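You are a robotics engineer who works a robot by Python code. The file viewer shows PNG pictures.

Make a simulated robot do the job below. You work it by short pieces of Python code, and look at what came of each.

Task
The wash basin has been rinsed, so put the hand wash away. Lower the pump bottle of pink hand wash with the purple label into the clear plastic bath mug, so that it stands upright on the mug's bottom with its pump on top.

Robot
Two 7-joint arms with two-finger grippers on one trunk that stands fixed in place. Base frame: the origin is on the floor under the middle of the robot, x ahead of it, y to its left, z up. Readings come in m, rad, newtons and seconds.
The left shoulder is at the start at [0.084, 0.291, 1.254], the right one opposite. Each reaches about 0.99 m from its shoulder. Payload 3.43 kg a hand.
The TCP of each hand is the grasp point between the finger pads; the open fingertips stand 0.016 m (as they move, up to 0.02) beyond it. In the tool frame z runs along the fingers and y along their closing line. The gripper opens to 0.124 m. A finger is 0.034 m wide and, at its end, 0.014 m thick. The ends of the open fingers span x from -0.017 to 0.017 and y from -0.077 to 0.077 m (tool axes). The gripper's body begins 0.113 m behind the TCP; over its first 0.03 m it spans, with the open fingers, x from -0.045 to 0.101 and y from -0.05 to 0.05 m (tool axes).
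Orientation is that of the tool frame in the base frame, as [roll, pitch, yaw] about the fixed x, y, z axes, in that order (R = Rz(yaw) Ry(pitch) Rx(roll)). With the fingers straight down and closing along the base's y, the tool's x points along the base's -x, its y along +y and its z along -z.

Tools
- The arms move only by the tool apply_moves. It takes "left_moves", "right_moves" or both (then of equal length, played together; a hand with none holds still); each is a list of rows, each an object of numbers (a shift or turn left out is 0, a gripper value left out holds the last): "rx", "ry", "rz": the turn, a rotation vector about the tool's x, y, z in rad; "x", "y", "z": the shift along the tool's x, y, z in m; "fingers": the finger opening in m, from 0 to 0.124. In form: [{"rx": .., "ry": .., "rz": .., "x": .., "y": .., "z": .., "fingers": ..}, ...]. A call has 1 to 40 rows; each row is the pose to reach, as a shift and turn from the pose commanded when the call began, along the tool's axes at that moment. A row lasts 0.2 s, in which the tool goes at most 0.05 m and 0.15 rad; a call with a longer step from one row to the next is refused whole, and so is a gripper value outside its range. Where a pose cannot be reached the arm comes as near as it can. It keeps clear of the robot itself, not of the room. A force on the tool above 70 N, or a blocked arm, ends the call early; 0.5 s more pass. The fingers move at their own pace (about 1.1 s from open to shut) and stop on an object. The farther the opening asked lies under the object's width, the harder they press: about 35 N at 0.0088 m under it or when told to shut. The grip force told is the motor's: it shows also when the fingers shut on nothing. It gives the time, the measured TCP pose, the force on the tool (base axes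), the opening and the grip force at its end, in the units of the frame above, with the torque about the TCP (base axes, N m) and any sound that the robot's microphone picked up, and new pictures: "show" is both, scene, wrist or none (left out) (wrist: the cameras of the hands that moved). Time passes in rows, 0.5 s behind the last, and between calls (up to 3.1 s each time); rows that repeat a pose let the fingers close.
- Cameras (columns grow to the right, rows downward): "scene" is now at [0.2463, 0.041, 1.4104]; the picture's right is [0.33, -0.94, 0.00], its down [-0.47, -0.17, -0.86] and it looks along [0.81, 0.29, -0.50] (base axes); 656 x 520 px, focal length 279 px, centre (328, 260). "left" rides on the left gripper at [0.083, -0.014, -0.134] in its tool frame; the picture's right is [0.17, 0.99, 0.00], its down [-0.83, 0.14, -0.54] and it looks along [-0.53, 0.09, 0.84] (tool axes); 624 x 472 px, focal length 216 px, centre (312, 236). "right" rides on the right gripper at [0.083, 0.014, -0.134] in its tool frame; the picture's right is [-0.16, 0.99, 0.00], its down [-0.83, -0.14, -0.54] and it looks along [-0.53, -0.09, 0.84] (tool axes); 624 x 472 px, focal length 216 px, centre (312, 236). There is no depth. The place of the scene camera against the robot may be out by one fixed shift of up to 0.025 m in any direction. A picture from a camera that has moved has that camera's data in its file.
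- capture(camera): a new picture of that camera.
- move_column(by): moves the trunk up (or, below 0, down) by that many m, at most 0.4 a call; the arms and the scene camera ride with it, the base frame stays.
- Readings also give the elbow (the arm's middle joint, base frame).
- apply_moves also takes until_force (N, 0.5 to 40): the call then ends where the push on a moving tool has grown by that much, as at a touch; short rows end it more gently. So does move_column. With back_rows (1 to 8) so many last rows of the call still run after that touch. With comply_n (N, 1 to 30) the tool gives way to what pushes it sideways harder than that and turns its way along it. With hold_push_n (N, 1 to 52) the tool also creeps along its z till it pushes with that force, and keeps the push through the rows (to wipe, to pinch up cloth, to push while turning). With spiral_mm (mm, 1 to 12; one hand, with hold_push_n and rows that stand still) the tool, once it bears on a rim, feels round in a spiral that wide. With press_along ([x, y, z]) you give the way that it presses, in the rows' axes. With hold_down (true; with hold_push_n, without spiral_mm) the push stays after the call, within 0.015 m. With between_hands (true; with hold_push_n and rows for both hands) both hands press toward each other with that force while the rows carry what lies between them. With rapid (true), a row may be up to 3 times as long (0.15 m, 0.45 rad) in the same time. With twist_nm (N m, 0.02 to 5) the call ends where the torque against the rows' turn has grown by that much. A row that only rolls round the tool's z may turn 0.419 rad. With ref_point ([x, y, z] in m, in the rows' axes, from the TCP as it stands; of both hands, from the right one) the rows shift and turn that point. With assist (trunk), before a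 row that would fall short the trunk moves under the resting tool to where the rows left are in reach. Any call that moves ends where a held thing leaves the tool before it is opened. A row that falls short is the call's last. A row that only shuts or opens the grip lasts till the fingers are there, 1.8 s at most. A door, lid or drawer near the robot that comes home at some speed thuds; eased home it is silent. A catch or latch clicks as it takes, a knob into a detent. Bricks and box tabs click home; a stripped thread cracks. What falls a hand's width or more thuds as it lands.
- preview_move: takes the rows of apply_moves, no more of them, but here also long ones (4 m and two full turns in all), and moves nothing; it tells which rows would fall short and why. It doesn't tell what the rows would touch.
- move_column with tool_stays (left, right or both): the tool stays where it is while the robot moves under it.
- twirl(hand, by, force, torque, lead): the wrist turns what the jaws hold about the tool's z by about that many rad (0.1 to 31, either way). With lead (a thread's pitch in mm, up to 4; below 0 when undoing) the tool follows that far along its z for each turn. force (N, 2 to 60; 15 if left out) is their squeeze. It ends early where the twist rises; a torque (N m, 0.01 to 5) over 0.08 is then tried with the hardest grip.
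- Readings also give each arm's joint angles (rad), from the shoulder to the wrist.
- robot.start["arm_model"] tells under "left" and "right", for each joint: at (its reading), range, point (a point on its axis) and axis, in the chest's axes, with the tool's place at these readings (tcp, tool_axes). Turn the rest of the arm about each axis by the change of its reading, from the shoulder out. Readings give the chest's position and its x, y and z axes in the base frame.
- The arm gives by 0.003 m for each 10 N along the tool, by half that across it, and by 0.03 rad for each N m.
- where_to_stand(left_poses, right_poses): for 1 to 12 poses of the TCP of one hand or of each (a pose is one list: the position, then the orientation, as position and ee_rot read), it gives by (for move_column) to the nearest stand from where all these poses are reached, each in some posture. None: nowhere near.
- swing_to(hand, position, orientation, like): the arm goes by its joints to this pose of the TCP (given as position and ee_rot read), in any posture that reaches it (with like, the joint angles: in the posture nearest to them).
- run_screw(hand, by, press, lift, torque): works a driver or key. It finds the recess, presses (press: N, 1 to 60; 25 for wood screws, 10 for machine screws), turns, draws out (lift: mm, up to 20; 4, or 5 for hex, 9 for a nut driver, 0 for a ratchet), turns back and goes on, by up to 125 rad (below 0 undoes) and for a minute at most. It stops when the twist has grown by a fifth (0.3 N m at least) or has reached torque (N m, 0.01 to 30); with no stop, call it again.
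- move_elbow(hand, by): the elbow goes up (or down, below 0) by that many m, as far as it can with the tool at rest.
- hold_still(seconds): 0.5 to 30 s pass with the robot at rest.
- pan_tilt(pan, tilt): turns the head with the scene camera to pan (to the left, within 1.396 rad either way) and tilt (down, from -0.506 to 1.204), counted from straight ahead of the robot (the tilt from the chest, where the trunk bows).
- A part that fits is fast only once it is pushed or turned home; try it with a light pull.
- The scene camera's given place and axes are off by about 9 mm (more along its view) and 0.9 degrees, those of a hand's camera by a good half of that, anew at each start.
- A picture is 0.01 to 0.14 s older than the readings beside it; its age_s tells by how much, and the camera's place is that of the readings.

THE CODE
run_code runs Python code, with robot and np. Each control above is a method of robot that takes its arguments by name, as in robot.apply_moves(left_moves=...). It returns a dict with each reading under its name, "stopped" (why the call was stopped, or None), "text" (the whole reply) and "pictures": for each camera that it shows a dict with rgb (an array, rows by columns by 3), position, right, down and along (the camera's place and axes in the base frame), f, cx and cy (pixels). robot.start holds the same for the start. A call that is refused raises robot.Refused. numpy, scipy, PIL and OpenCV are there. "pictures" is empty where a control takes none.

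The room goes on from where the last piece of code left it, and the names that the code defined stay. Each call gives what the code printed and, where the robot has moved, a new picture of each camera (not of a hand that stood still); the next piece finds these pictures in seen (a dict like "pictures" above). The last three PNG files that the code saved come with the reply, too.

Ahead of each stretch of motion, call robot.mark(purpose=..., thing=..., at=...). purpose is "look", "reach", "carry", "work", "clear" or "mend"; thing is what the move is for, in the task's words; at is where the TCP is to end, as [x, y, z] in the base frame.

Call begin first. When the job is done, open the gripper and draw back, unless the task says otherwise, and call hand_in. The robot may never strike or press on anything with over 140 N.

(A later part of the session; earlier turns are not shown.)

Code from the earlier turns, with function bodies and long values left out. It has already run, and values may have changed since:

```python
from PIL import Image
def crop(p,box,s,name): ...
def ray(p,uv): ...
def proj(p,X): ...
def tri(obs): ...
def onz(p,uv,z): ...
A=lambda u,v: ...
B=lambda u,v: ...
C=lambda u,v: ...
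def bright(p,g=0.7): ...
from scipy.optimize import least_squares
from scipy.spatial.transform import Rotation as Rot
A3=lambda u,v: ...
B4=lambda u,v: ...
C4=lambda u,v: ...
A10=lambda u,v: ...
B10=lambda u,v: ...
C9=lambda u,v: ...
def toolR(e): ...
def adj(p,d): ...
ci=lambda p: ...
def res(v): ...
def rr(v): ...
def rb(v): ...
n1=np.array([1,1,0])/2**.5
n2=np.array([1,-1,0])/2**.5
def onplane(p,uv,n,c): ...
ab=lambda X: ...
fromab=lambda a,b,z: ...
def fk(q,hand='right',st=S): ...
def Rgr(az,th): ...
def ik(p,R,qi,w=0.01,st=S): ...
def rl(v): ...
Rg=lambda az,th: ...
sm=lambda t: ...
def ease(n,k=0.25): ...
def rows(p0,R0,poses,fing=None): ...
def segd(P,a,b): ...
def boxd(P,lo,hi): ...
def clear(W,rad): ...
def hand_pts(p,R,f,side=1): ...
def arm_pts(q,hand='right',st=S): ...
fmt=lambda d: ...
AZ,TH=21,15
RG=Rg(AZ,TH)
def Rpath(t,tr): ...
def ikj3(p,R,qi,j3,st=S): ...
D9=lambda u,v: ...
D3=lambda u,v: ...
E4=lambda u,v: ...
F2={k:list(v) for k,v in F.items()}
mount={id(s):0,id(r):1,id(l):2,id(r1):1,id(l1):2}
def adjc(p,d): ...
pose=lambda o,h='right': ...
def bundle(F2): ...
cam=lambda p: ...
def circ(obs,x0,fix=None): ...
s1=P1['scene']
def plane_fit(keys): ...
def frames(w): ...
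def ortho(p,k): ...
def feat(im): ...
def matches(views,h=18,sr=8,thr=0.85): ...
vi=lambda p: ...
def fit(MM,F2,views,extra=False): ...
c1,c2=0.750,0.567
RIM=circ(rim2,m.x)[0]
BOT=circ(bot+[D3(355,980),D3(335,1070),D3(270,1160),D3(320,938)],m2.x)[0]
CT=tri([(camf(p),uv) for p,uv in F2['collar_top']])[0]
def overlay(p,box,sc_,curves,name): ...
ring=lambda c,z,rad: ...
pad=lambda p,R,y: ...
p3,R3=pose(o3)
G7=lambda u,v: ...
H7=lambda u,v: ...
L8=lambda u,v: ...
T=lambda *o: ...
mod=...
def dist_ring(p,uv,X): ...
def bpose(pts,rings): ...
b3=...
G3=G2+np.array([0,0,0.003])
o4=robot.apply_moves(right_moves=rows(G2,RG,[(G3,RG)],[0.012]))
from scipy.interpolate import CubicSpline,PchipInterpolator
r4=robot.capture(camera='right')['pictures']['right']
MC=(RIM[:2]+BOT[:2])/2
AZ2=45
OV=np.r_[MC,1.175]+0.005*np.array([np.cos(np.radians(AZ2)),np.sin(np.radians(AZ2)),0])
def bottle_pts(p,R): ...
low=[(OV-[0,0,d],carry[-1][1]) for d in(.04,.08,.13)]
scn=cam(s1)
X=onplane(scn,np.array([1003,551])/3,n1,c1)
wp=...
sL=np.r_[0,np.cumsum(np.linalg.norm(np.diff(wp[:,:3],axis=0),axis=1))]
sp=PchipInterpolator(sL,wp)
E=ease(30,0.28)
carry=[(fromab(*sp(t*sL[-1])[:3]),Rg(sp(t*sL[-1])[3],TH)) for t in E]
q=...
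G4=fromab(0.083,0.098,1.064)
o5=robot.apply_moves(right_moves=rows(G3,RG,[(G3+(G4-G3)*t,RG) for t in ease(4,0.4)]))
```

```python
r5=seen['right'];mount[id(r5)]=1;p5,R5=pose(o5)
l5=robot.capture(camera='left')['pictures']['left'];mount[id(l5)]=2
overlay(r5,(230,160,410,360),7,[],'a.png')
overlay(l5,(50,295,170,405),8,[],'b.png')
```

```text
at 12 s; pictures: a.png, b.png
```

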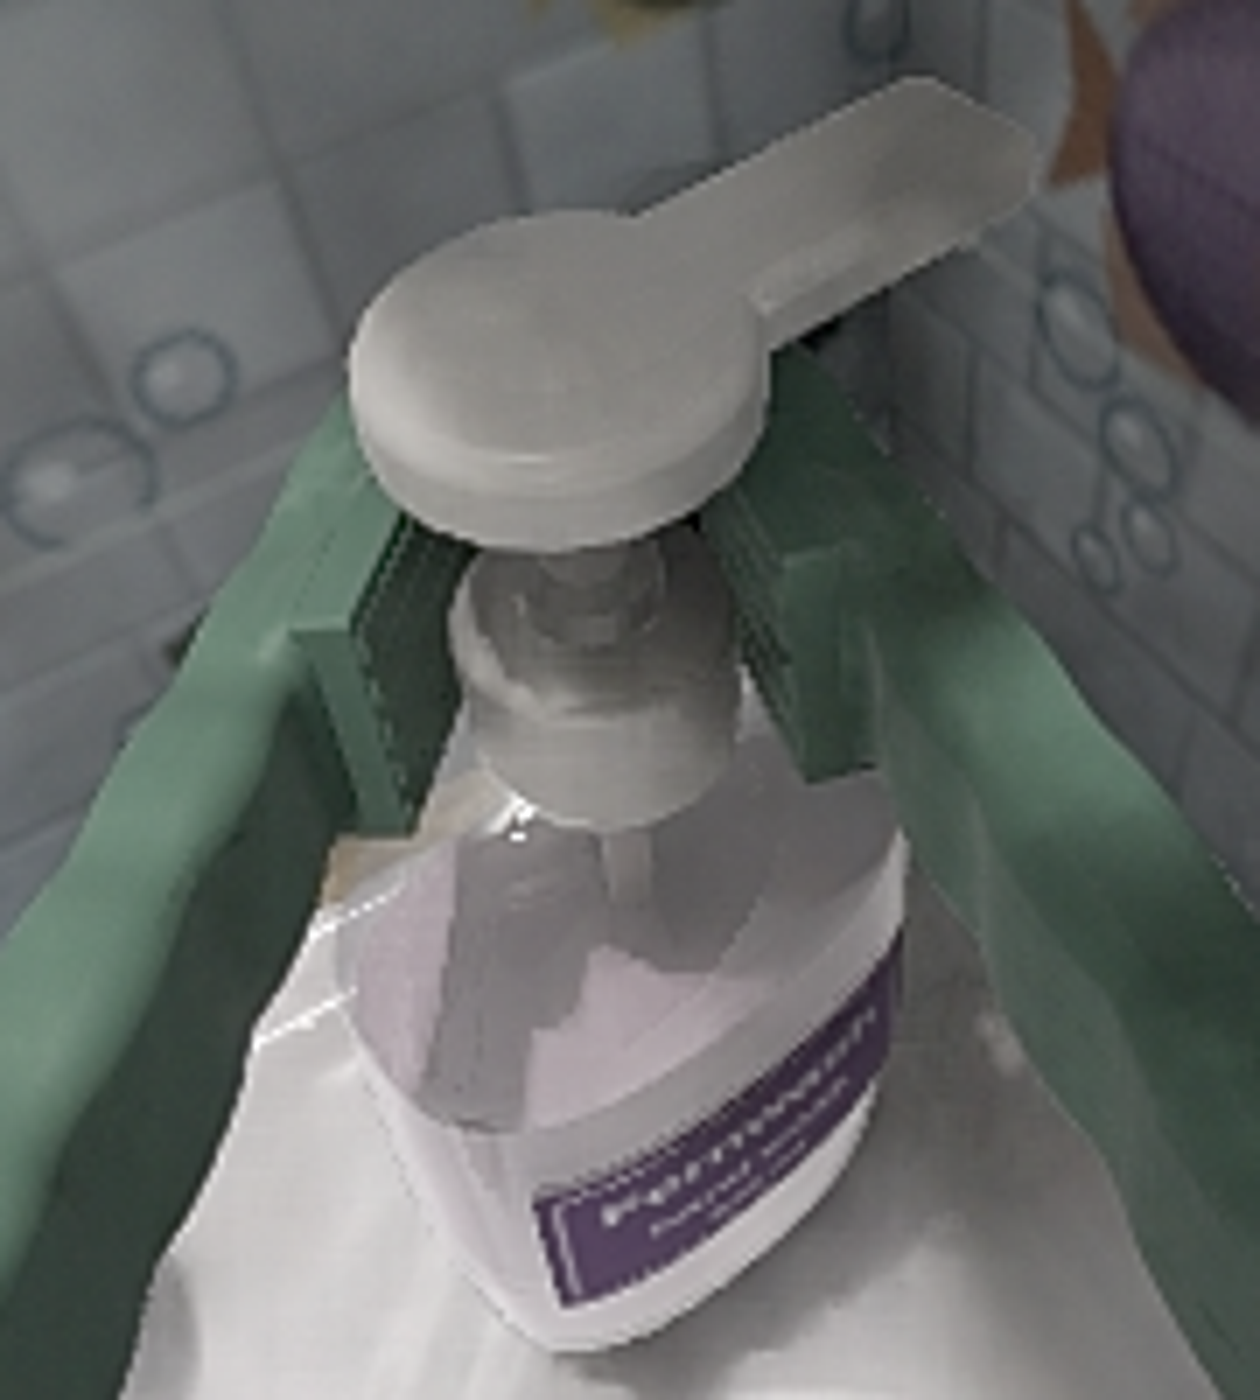

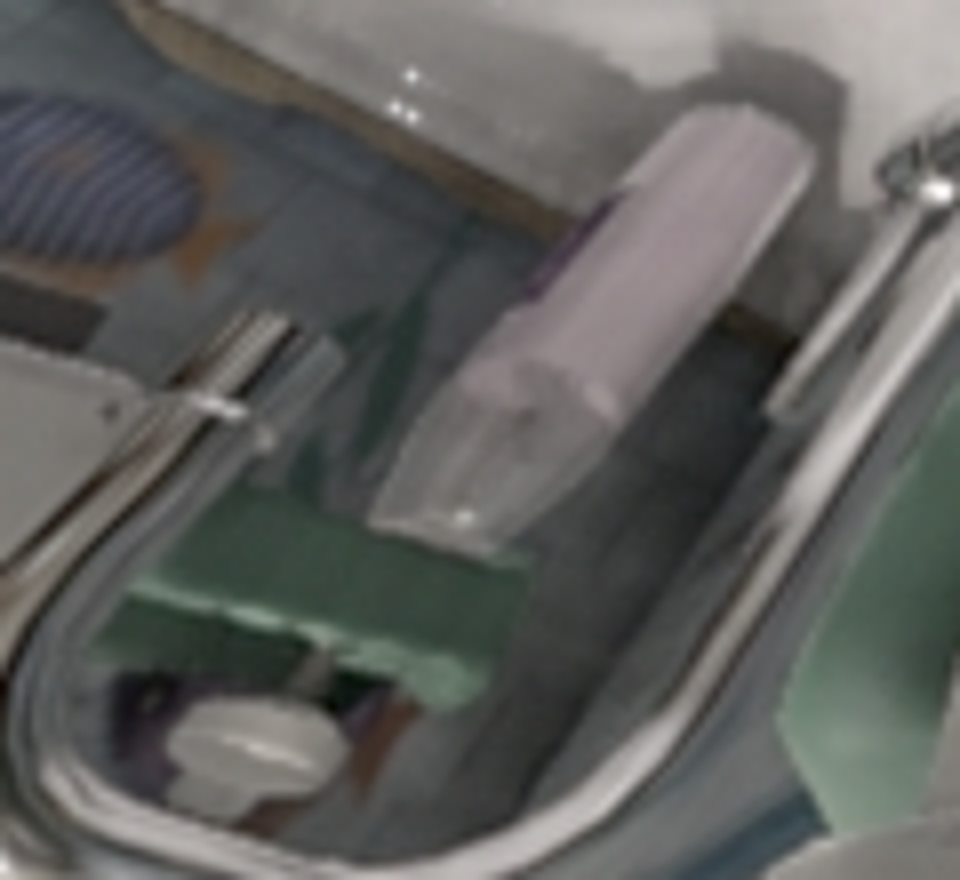

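```python
J7=lambda u,v:(r5,np.array([230+u/7,160+v/7]))
K8=lambda u,v:(l5,np.array([50+u/8,295+v/8]))
def bpose(pts,rings,v0):
    def f(v):
        Rm=Rot.from_rotvec(v[3:]).as_matrix();tf=lambda X:(X-CT)@Rm.T+CT+v[:3];o=[]
        for k,(p,uv) in pts:o+=list(proj(cam(p),tf(mod[k][0]))-uv)
        for z,rad,obs in rings:o+=[dist_ring(p,uv,tf(ring(CT,z,rad))) for p,uv in obs]
        return np.array(o)
    so=least_squares(f,v0,x_scale=[.01]*3+[.1]*3);return so.x,so.fun.std()
b5=bpose([('tl',J7(532,1200)),('bl',J7(562,1310)),('nf',J7(918,75)),('nn',J7(1038,143)),('top',K8(248,765)),('bl',K8(628,190))],
 [(1.0685,.0171,[J7(368,465),J7(435,523),J7(545,550),J7(655,526),J7(735,470),J7(768,395)]),(1.0247,.014,[J7(495,778),J7(605,828),J7(685,803),J7(738,735)]),(1.0427,.014,[J7(450,615),J7(485,682),J7(575,715),J7(675,692)])],np.r_[b3[0][:3]+p5-p3,b3[0][3:]])
print(b5[0][:3],np.degrees(b5[0][3:]),b5[1])
Rb=Rot.from_rotvec(b5[0][3:]).as_matrix()
ax_t=R5.T@Rb[:,2];ct_t=R5.T@(CT+b5[0][:3]-p5);print('axis in tool',ax_t,'nominal',RG.T[:,2],'collar',ct_t)
def upright(R):
    a=R@ax_t;w=np.cross(a,[0,0,1]);return Rot.from_rotvec(w).as_matrix()@R,w
RM,wc=upright(Rg(AZ2,TH));print(np.degrees(wc))
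OV=np.r_[MC-(RM@ct_t)[:2],1.175];print(OV)
wp=np.array([[*ab(G4),21],[0.16,0.142,1.071,19],[0.234,0.198,1.104,22],[0.26,0.27,1.145,30],[0.225,0.362,1.176,39],[0.147,0.42,1.183,44],[*ab(OV),AZ2]])
sL=np.r_[0,np.cumsum(np.linalg.norm(np.diff(wp[:,:3],axis=0),axis=1))];sp=PchipInterpolator(sL,wp)
E=ease(28,0.22)
carry=[(fromab(*sp(t*sL[-1])[:3]),Rot.from_rotvec(wc*t).as_matrix()@Rg(sp(t*sL[-1])[3],TH)) for t in E]
print(min(min(clear(*hand_pts(p,R,0.02)).values()) for p,R in carry),min(min(clear(*bottle_pts(p,R)).values()) for p,R in carry))
print(robot.preview_move(right_moves=rows(G4,RG,carry+[(OV-[0,0,d],RM) for d in(.04,.08,.135)]))['text'])
```

```text
[-0.0101 -0.006   0.0199] [2.5375 2.0793 6.7756] 0.4839962401777763
axis in tool [ 0.97    0.0538 -0.2369] nominal [ 0.9659  0.     -0.2588] collar [-0.0016  0.0004 -0.0047]
[-1.2784 -3.0792  0.    ]
[0.5715 0.3848 1.175 ]
0.0135490345252757 0.015294734482596904
every row is in reach
at 12 s; pictures: scene
```

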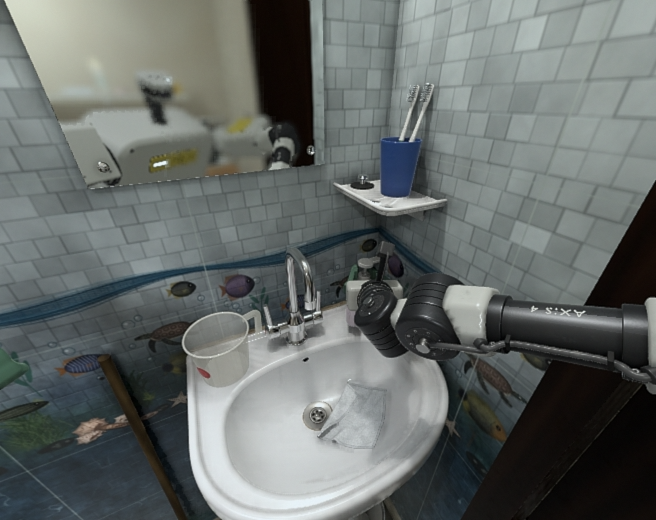

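```python
robot.mark(purpose='carry',thing='pump bottle of pink hand wash',at=[float(x) for x in OV])
o6=robot.apply_moves(right_moves=rows(G4,RG,carry))
print(o6['text'])
l6=robot.capture(camera='left')['pictures']['left'];mount[id(l6)]=2
Image.fromarray(l6['rgb']).save('a.png')
```

```text
time: 18.9
left_position: [0.3307, 0.5203, 1.1502]
left_ee_rot: [3.141, -0.001, -3.141]
left_force: [-0.8, 0.4, -0.4]
left_torque: [-0.04, 0.04, -0.03]
left_grip_width: 0.124
left_gripper_force: 0.1
left_joint angles: [0.799, 2.3, -0.093, 2.269, -1.236, 0.67, 2.25]
left_elbow: [0.0448, 0.5797, 1.5073]
right_position: [0.5713, 0.3829, 1.1752]
right_ee_rot: [2.935, -1.326, 0.984]
right_force: [-0.5, 0.3, -1.8]
right_torque: [0.03, 0.03, -0.01]
right_grip_width: 0.0198
right_gripper_force: 28.0
right_joint angles: [1.702, -0.37, -1.271, 1.44, -0.129, -1.063, -2.061]
right_elbow: [0.4102, -0.1224, 1.1301]
right joints allow a turn about the tool's z of: [0.0, 0.0]
trunk travel left (down, up): [-0.411, 0.18]
chest position: [0.0662, 0.0005, 1.2648]
chest axes: [[0.8643, 0.0, -0.503], [0.0, 1.0, -0.0001], [0.503, 0.0001, 0.8643]]
head pan, tilt: [0.339, 0.527]
at 19 s; pictures: scene, right, a.png
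```

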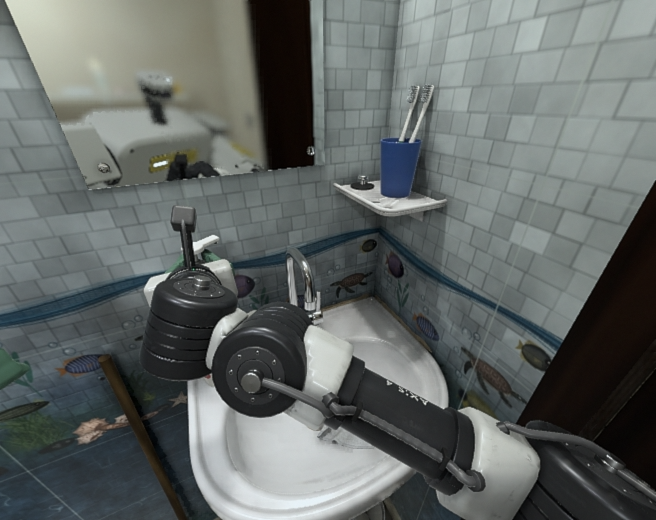

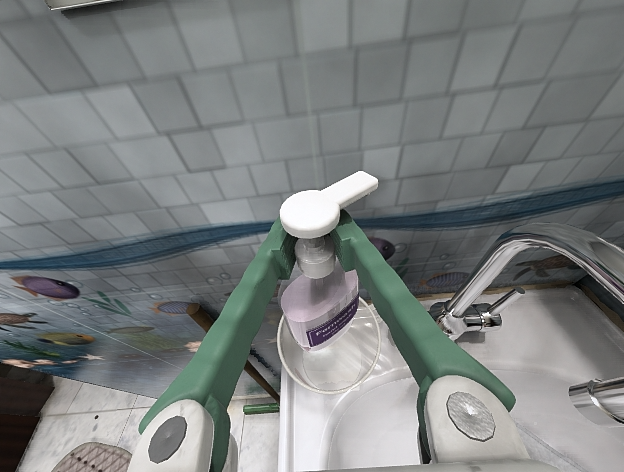

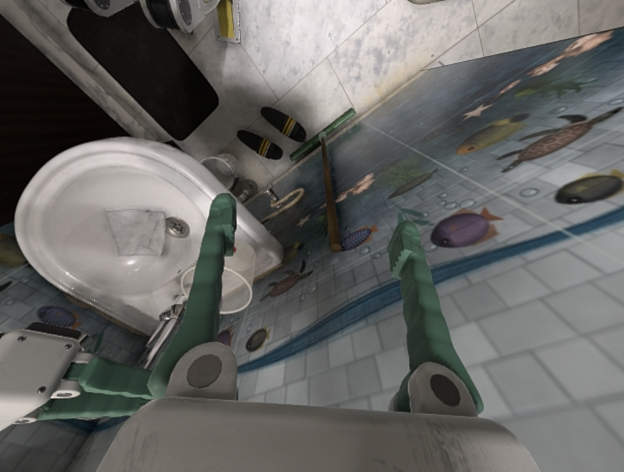

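```python
r6=seen['right'];mount[id(r6)]=1;p6,R6=pose(o6)
ctw=p6+R6@ct_t;axw=R6@ax_t;base=ctw-axw*0.139;print(ctw,axw,base)
yaw=np.radians(-43.5+7+24)
ell=lambda c:np.array([c+Rot.from_rotvec([0,0,yaw]).apply([.039*np.cos(t),.023*np.sin(t),0]) for t in np.linspace(0,2*np.pi,50)])
overlay(r6,(240,160,420,420),6,[(ring(RIM,RIM[2],RIM[3]),'red'),(ring(BOT,BOT[2],BOT[3]),'blue'),(ell(base+[0,0,.005]),'yellow')],'a.png')
q=np.array(o6['right_joint angles'])
for d in(0,.045,.09,.135):
    print(d,[(j3,fk(ikj3(OV-[0,0,d],RM,q,j3)[0])[2][3].round(2),round(min(clear(*arm_pts(ikj3(OV-[0,0,d],RM,q,j3)[0])).values()),3)) for j3 in(-1.6,-1.3,-1.1)])
print(robot.preview_move(right_moves=rows(OV,RM,[(OV-[0,0,d],RM) for d in np.linspace(.01,.14,14)]))['text'])
```

```text
[0.5681 0.3791 1.1748] [ 0.003  -0.0027  1.    ] [0.5677 0.3795 1.0358]
0 [(-1.6, array([ 0.43, -0.13,  1.28]), 0.102), (-1.3, array([ 0.42, -0.13,  1.14]), 0.115), (-1.1, array([ 0.39, -0.11,  1.1 ]), 0.143)]
0.045 [(-1.6, array([ 0.44, -0.13,  1.22]), 0.095), (-1.3, array([ 0.39, -0.12,  1.08]), 0.13), (-1.1, array([ 0.37, -0.11,  1.06]), 0.114)]
0.09 [(-1.6, array([ 0.42, -0.14,  1.15]), 0.102), (-1.3, array([ 0.35, -0.12,  1.04]), 0.094), (-1.1, array([ 0.34, -0.11,  1.02]), 0.087)]
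0.135 [(-1.6, array([ 0.4 , -0.14,  1.09]), 0.108), (-1.3, array([ 0.33, -0.11,  1.01]), 0.065), (-1.1, array([ 0.31, -0.11,  1.  ]), 0.061)]
every row is in reach
at 19 s; pictures: scene, a.png
```

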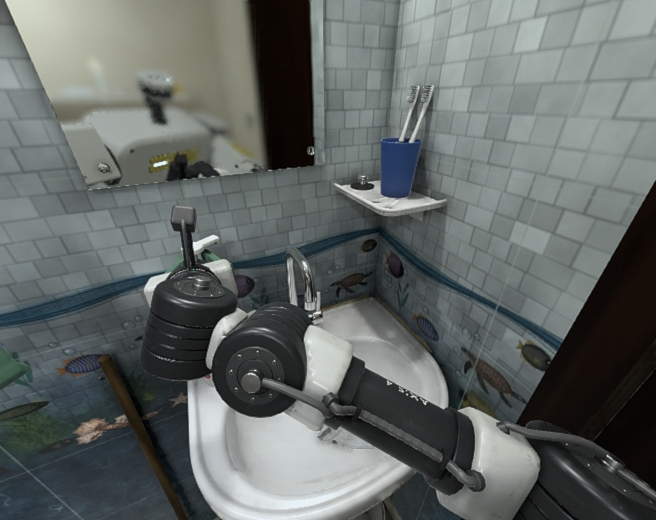

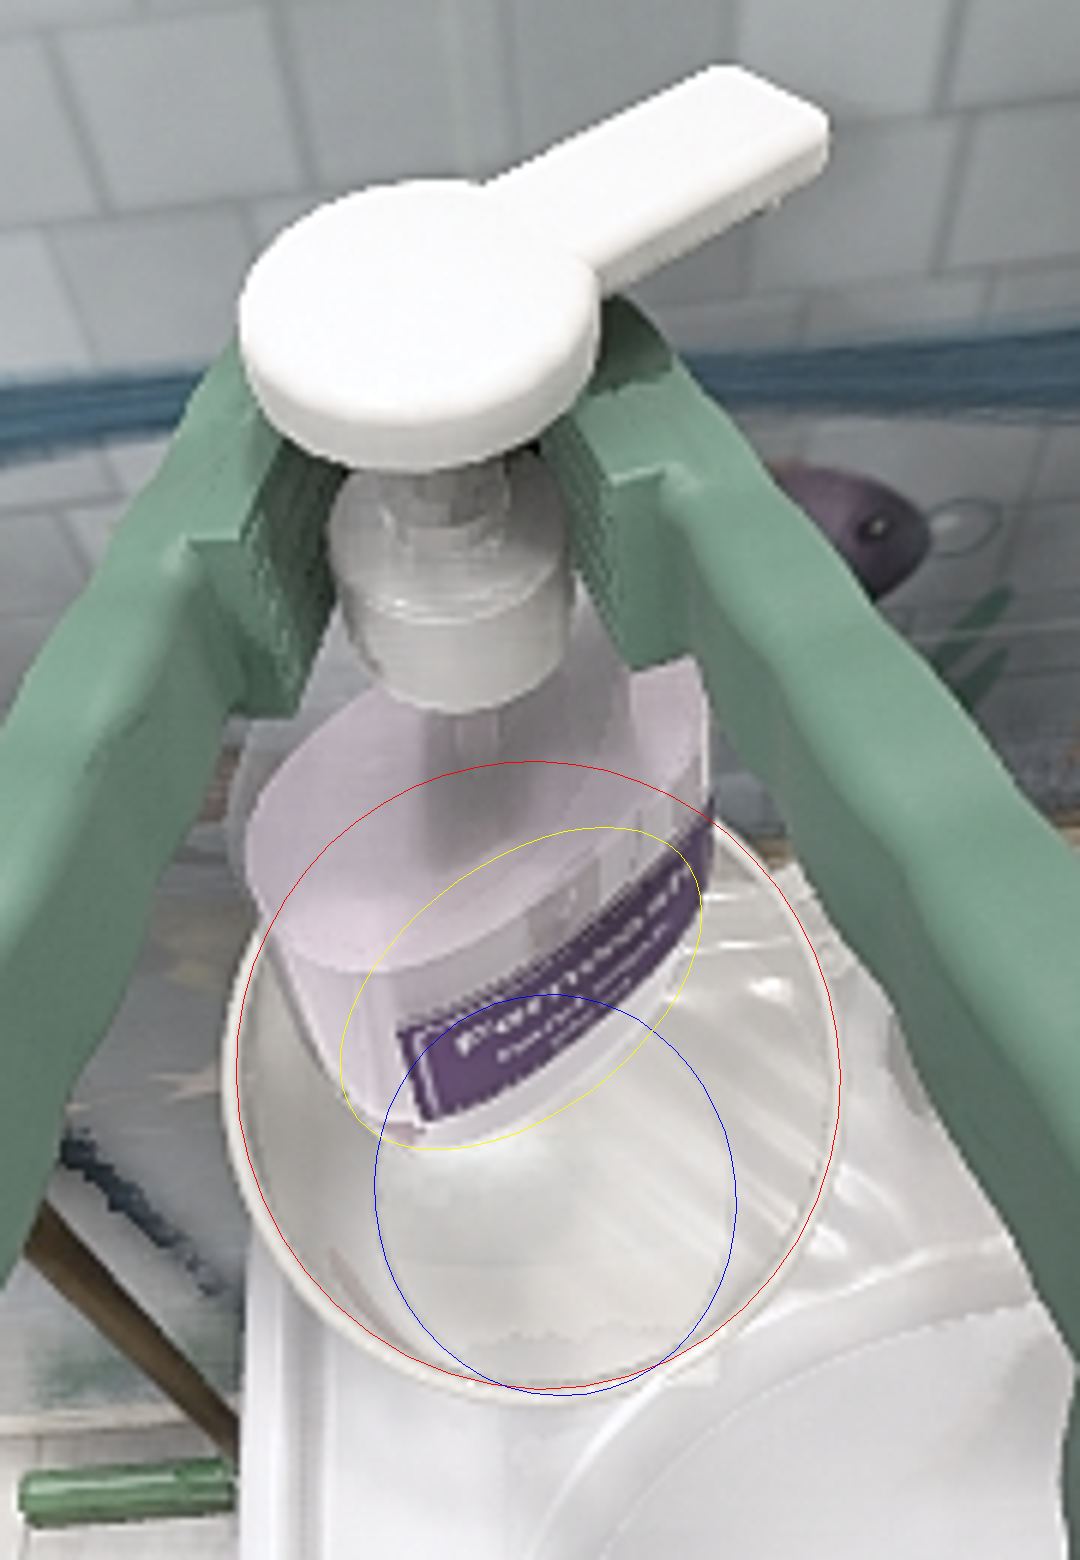

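```python
L1=np.array([OV[0]-0.002,OV[1],1.064]);L2=np.array([L1[0],L1[1],1.038])
robot.mark(purpose='carry',thing='pump bottle of pink hand wash',at=[float(L2[0]),float(L2[1]),1.045])
o7=robot.apply_moves(right_moves=rows(OV,RM,[(OV+(L1-OV)*t,RM) for t in ease(11,0.3)]))
print(o7['stopped'],o7['right_position'],o7['right_force'],o7['right_elbow'])
if o7['stopped'] is None and np.linalg.norm(np.array(o7['right_force'])-[0,0,-1.8])<2 and np.linalg.norm(np.array(o7['right_position'])-L1)<0.004:
    o8=robot.apply_moves(right_moves=rows(L1,RM,[(L1+(L2-L1)*t,RM) for t in np.linspace(0,1,14)[1:]]),until_force=2.5)
    print(o8['text'])
l8=robot.capture(camera='left')['pictures']['left'];mount[id(l8)]=2
overlay(l8,(120,200,320,400),5,[(ring(RIM,RIM[2],RIM[3]),'red')],'a.png')
```

```text
None [0.568, 0.3831, 1.0642] [0.4, 0.1, -2.1] [0.4025, -0.1383, 1.108]
time: 23.8
left_position: [0.3306, 0.5201, 1.1501]
left_ee_rot: [3.141, -0.001, -3.141]
left_force: [-0.7, 0.3, 0.7]
left_torque: [0.05, 0.03, 0.01]
left_grip_width: 0.124
left_gripper_force: 0.1
left_joint angles: [0.801, 2.302, -0.093, 2.269, -1.236, 0.672, 2.25]
left_elbow: [0.0462, 0.5812, 1.5109]
right_position: [0.5671, 0.3829, 1.0487]
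right_ee_rot: [2.929, -1.323, 0.988]
right_force: [-1.4, 1.2, 0.0]
right_torque: [-0.01, -0.07, 0.04]
right_grip_width: 0.0198
right_gripper_force: 28.3
right_joint angles: [1.66, -0.326, -1.607, 1.358, 0.161, -0.935, -2.021]
right_elbow: [0.4053, -0.1396, 1.1027]
right joints allow a turn about the tool's z of: [0.349, 0.0]
trunk travel left (down, up): [-0.411, 0.18]
chest position: [0.0674, -0.0013, 1.2643]
chest axes: [[0.864, 0.0, -0.5035], [0.0, 1.0, 0.0], [0.5035, 0.0, 0.864]]
head pan, tilt: [0.339, 0.527]
stopped in row 10 (right hand): the force on the tool changed by as much as was asked; the commanded pose now lies on the row's line, as far along as the tool got
at 24 s; pictures: scene, right, a.png
```

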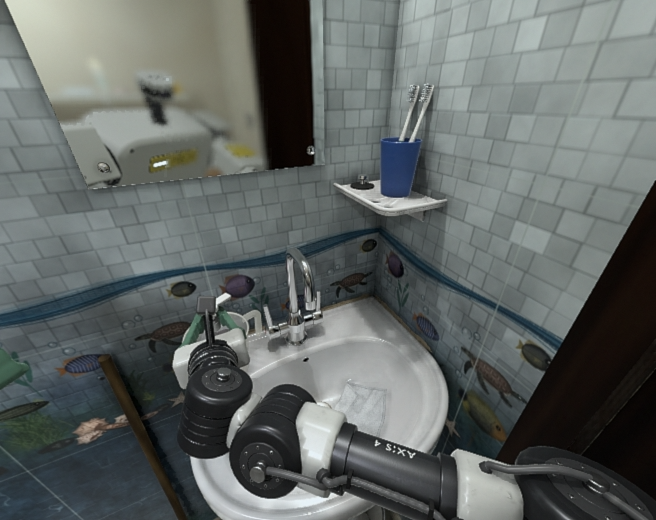

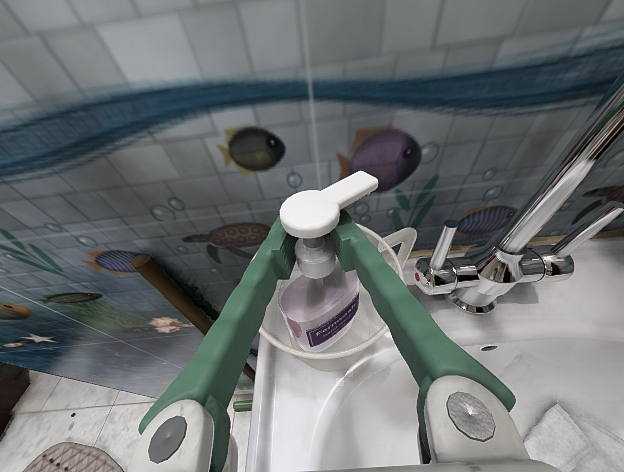

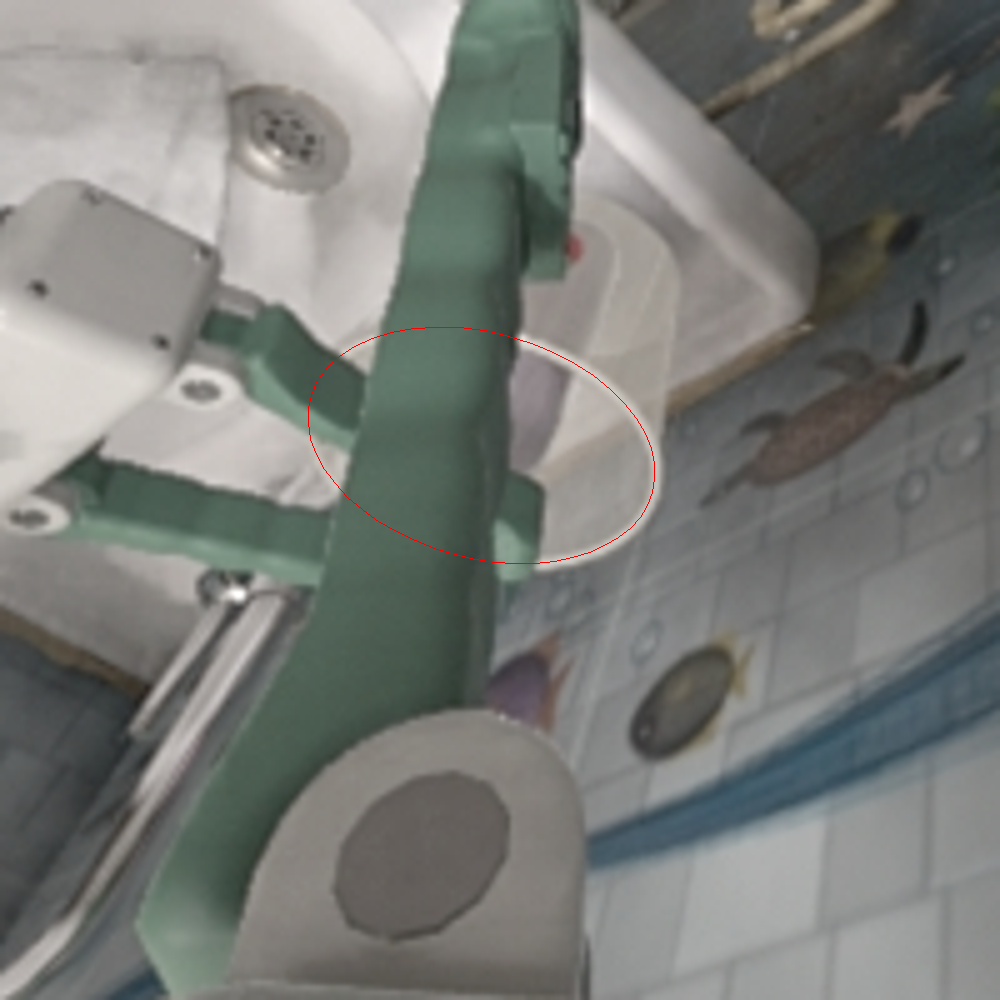

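```python
p8,R8=pose(o8)
robot.mark(purpose='clear',thing='pump bottle of pink hand wash',at=[float(x) for x in p8])
o9=robot.apply_moves(right_moves=[{'fingers':0.026},{'fingers':0.066}],show='wrist')
print(o9['text'])
r9=robot.capture(camera='right')['pictures']['right'];mount[id(r9)]=1
overlay(r9,(210,150,450,400),5,[],'a.png')
```

```text
time: 25.4
left_position: [0.3306, 0.5201, 1.1502]
left_ee_rot: [3.141, -0.001, -3.141]
left_force: [-0.1, 0.2, -0.8]
left_mean force: [-0.02, -0.1, -0.16]
left_torque: [-0.01, 0.0, 0.01]
left_grip_width: 0.124
left_gripper_force: 0.1
left_joint angles: [0.801, 2.302, -0.093, 2.269, -1.236, 0.672, 2.25]
left_elbow: [0.0462, 0.5812, 1.5109]
right_position: [0.5673, 0.3824, 1.0486]
right_ee_rot: [2.934, -1.324, 0.988]
right_force: [-0.5, 0.5, -1.0]
right_mean force: [-0.05, -0.23, -0.14]
right_torque: [0.03, -0.01, -0.01]
right_grip_width: 0.066
right_gripper_force: 0.0
right_joint angles: [1.66, -0.325, -1.606, 1.36, 0.159, -0.935, -2.019]
right_elbow: [0.4031, -0.1365, 1.1041]
right joints allow a turn about the tool's z of: [0.349, 0.0]
trunk travel left (down, up): [-0.411, 0.18]
chest position: [0.0674, -0.0013, 1.2643]
chest axes: [[0.864, 0.0, -0.5035], [0.0, 1.0, 0.0], [0.5035, 0.0, 0.864]]
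head pan, tilt: [0.339, 0.527]
at 25 s; pictures: scene, right, a.png
```

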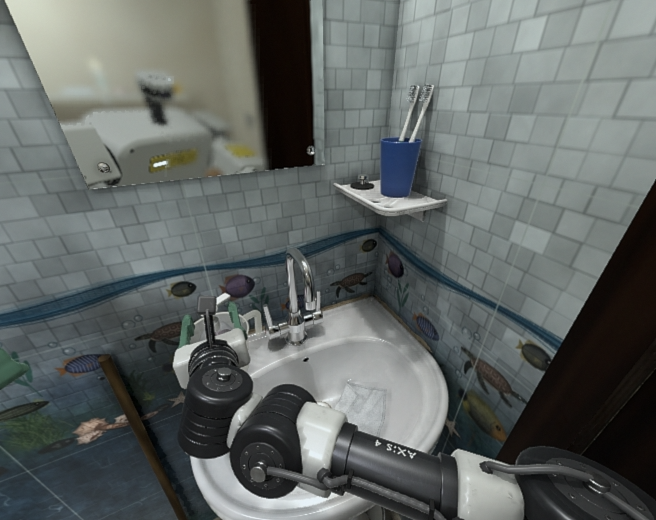

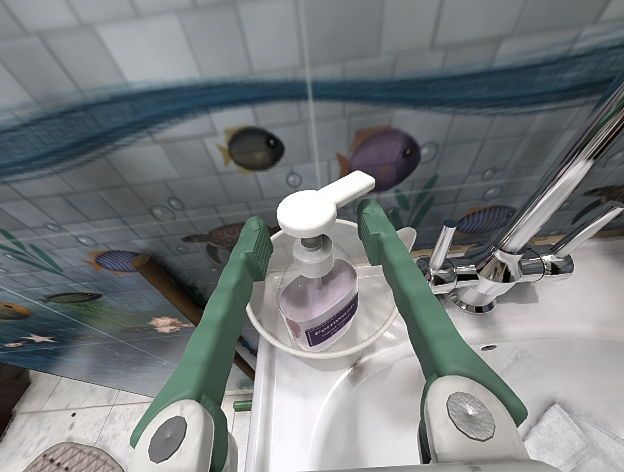

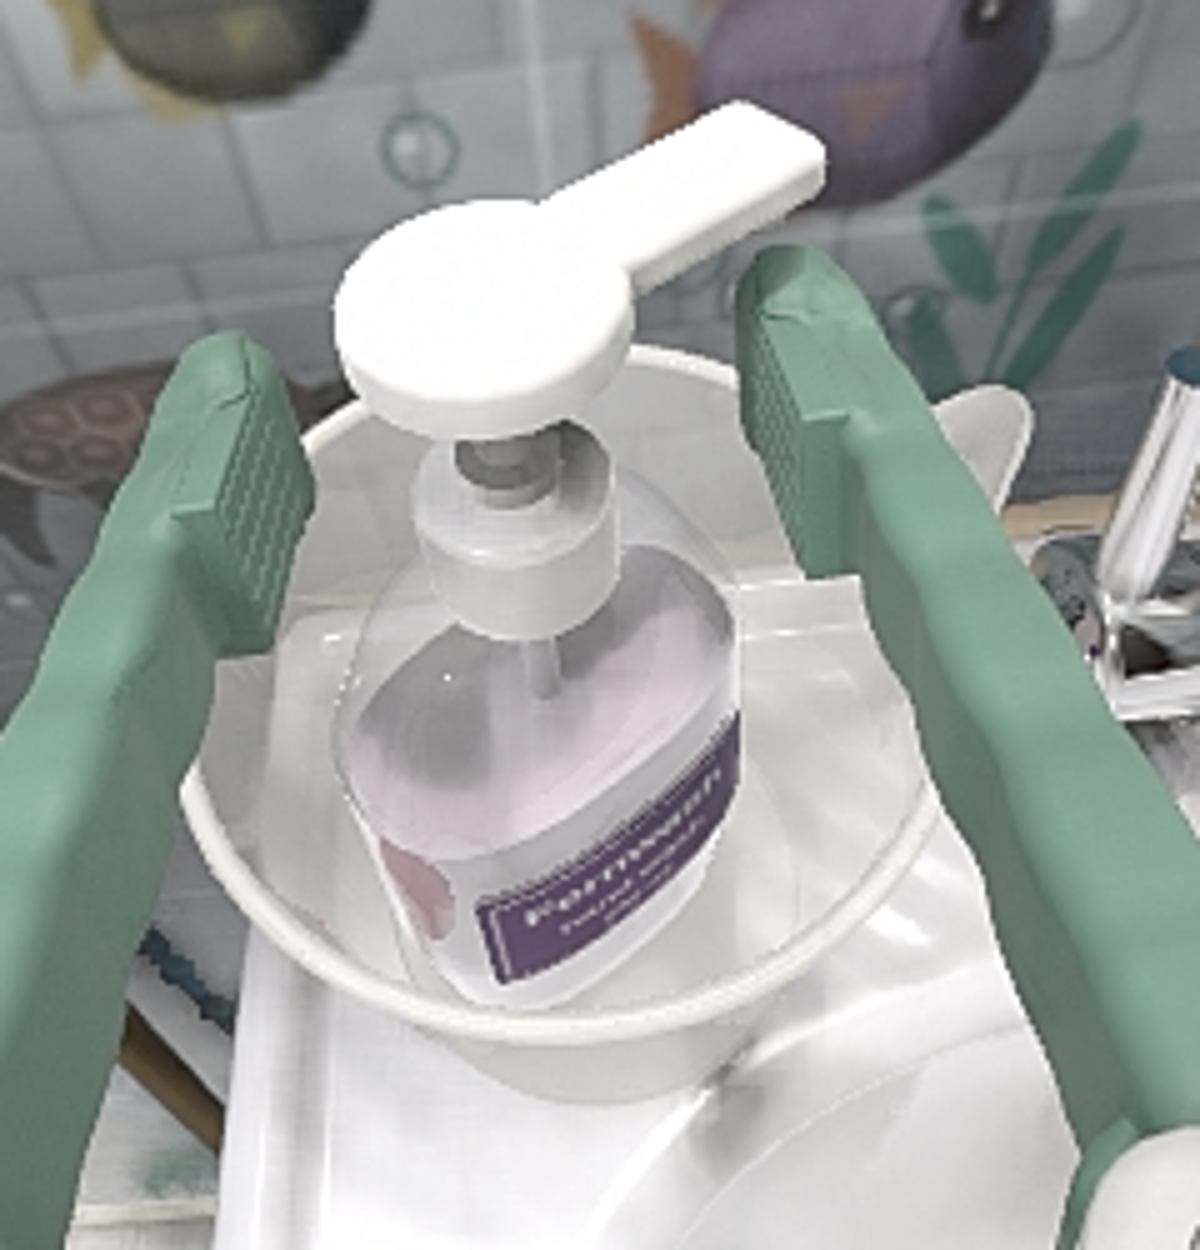

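```python
p9,R9=pose(o9)
E=ease(11,0.3)
back=[{'z':float(-0.14*t),'fingers':float(0.066+0.058*max(0,(t-0.45)/0.55))} for t in E]
back[-1]['fingers']=0.124
END=p9-0.14*R9[:,2];q=np.array(o9['right_joint angles'])
cl_=[round(min(clear(*arm_pts(ikj3(END,R9,q,j3)[0])).values()),3) for j3 in(-1.9,-1.6,-1.3,-1.0)]
pv=robot.preview_move(right_moves=back)['text'];print(pv,cl_,fmt(clear(*hand_pts(END,R9,0.124))))
if pv=='every row is in reach' and min(cl_)>0.02:
    robot.mark(purpose='clear',thing='pump bottle of pink hand wash',at=[float(x) for x in END])
    o10=robot.apply_moves(right_moves=back);print(o10['text'])
```

```text
every row is in reach [0.045, 0.103, 0.097, 0.096] back:0.185 right:0.354 shelf:0.261 tap:0.079 lever:0.133 basin:0.148
time: 27.9
left_position: [0.3306, 0.5202, 1.1501]
left_ee_rot: [3.141, -0.001, -3.141]
left_force: [-0.2, 0.0, -0.1]
left_torque: [-0.03, 0.02, 0.0]
left_grip_width: 0.124
left_gripper_force: 0.1
left_joint angles: [0.801, 2.302, -0.093, 2.269, -1.236, 0.672, 2.25]
left_elbow: [0.0462, 0.5812, 1.5109]
right_position: [0.4695, 0.289, 1.0821]
right_ee_rot: [2.925, -1.324, 1.001]
right_force: [-0.8, 0.2, 0.3]
right_torque: [0.01, 0.01, -0.02]
right_grip_width: 0.1219
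right_gripper_force: 0.1
right_joint angles: [1.784, -0.148, -1.752, 1.904, 0.337, -1.295, -2.019]
right_elbow: [0.4396, -0.203, 1.1318]
right joints allow a turn about the tool's z of: [1.571, -0.698]
trunk travel left (down, up): [-0.411, 0.18]
chest position: [0.0674, -0.0013, 1.2643]
chest axes: [[0.864, 0.0, -0.5034], [0.0, 1.0, 0.0], [0.5034, 0.0, 0.864]]
head pan, tilt: [0.339, 0.527]
at 28 s; pictures: scene, right
```

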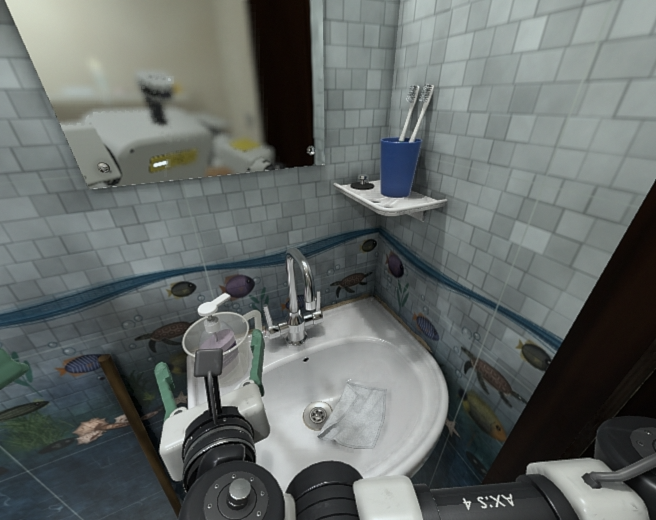

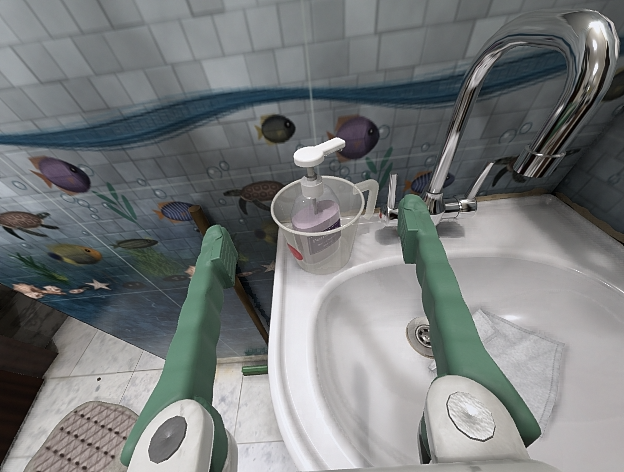

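```python
rF=seen['right'];mount[id(rF)]=1;sF=seen['scene']
c=p9+R9@ct_t
overlay(rF,(250,120,400,290),7,[(ring(RIM,RIM[2],RIM[3]),'red'),(ring(BOT,BOT[2],BOT[3]),'blue'),(np.array([[*c[:2],0.908],[*c[:2],1.081]]),'yellow')],'a.png')
crop(np.hstack([bright(s1)[60:460,160:460],bright(sF)[60:460,160:460]]),(0,0,600,400),3,'b.png')
```

```text
at 28 s; pictures: a.png, b.png
```

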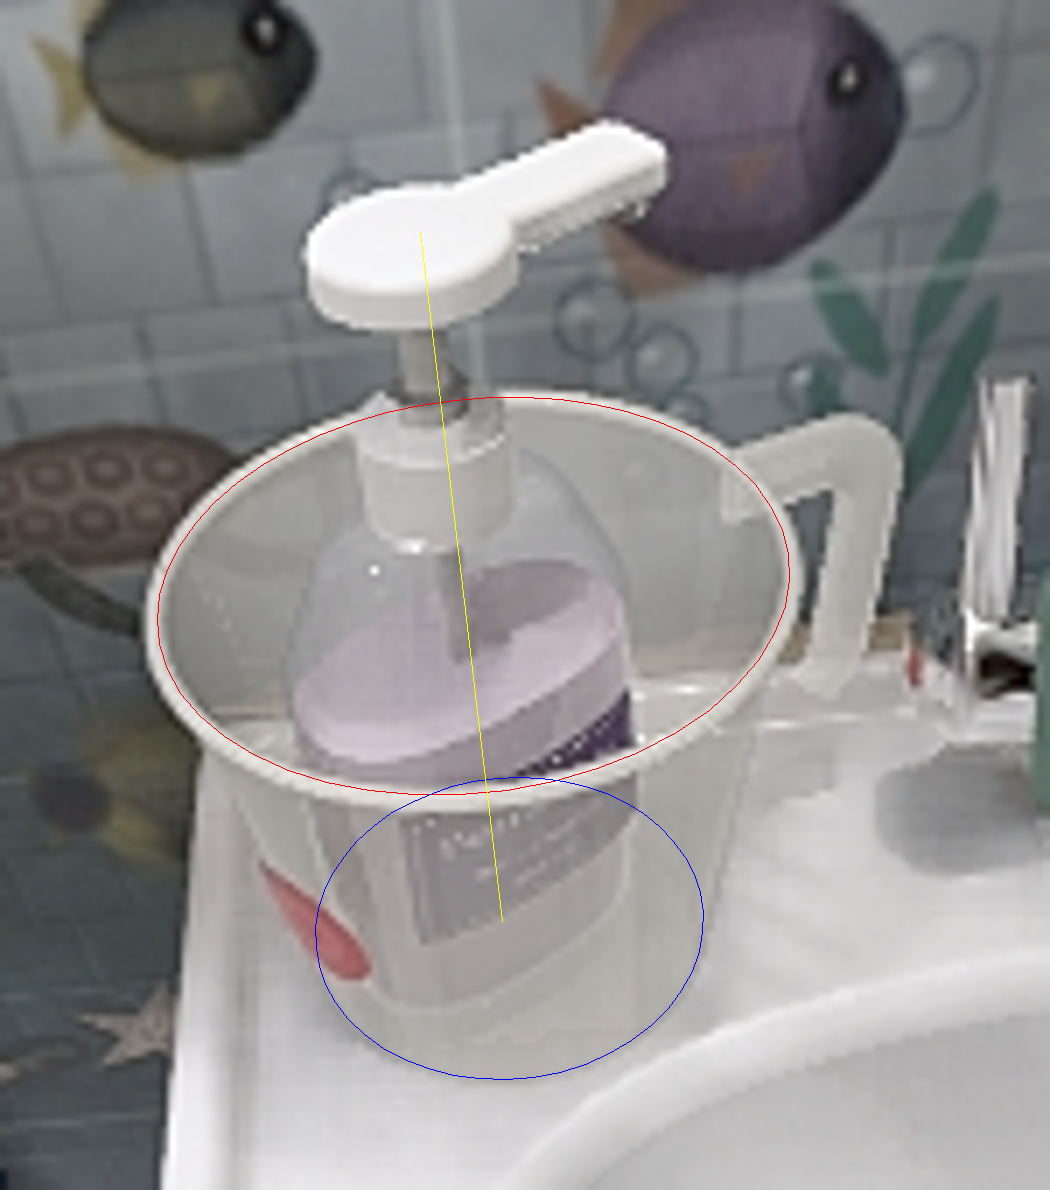

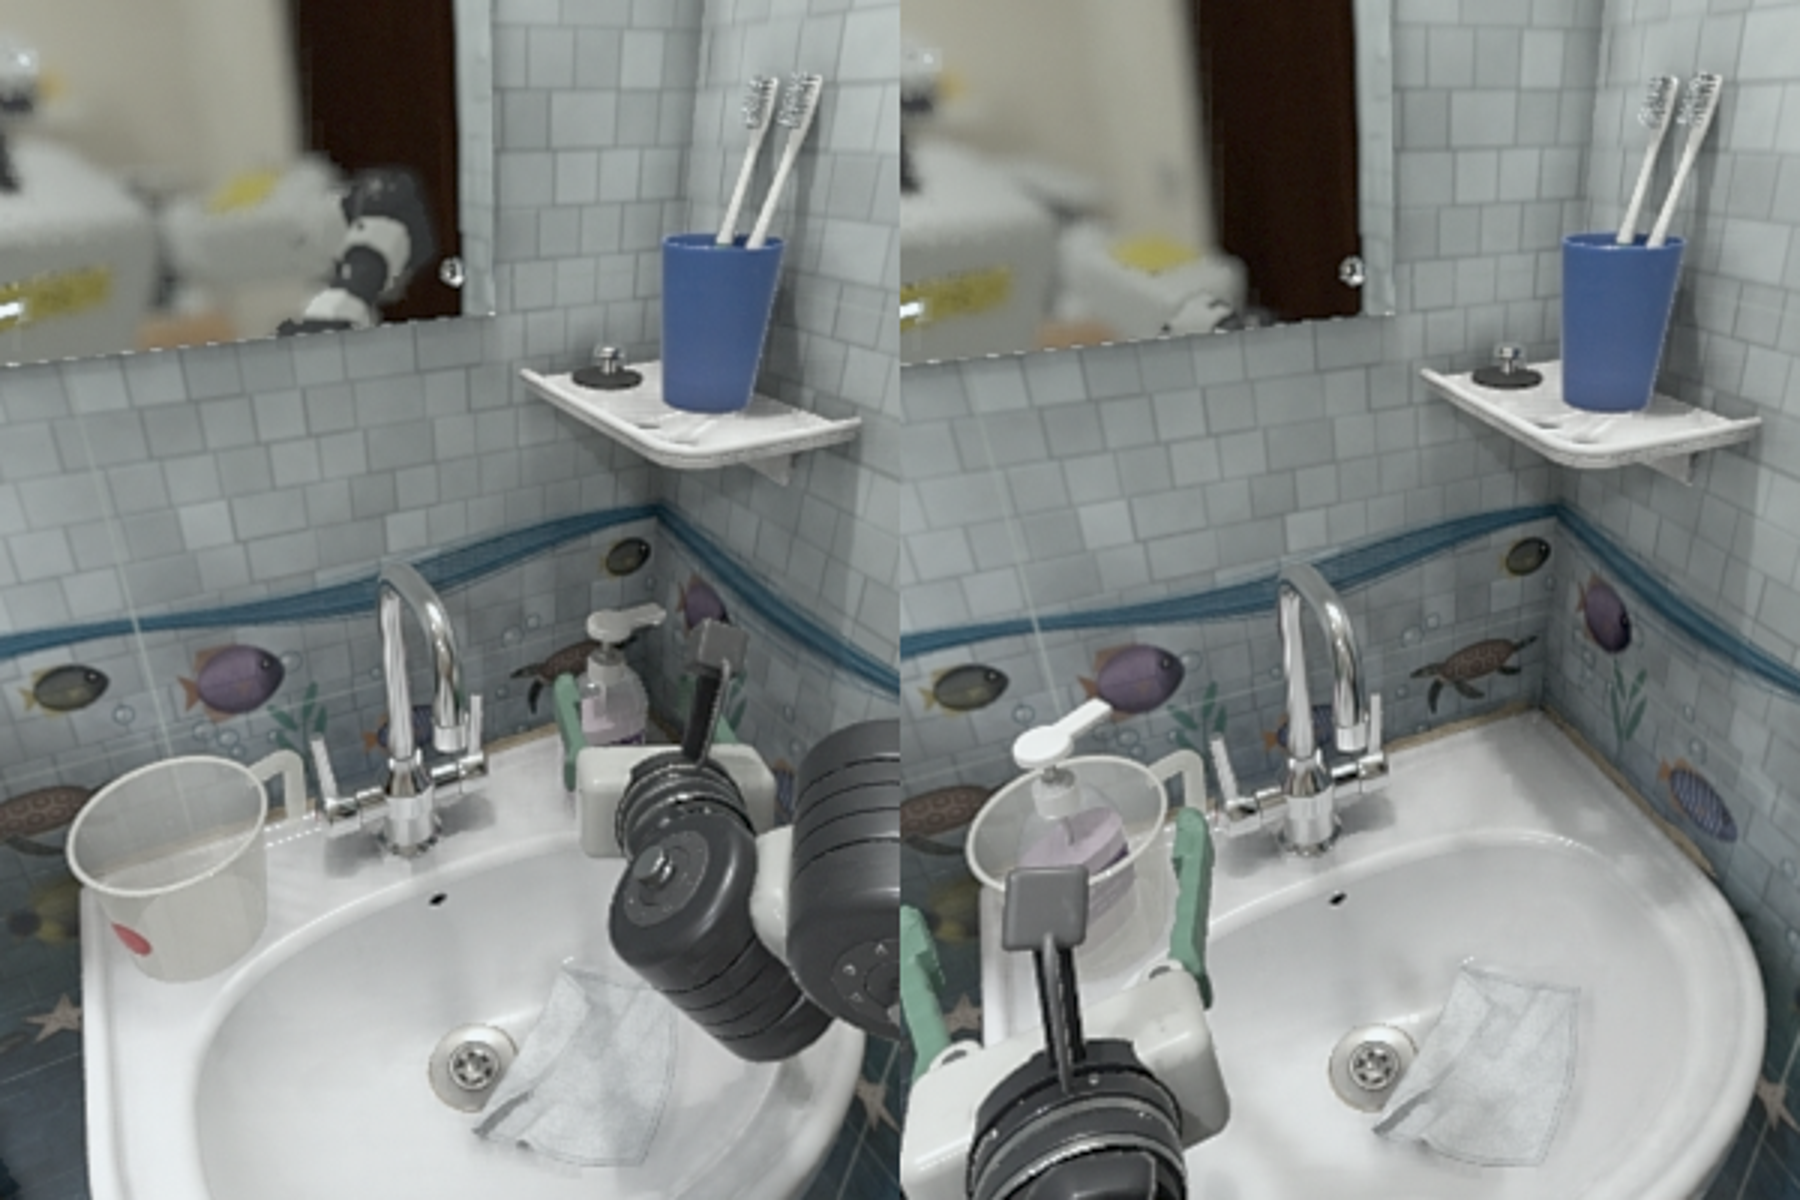

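Request:
hand_in()

```text
Handed in.
```

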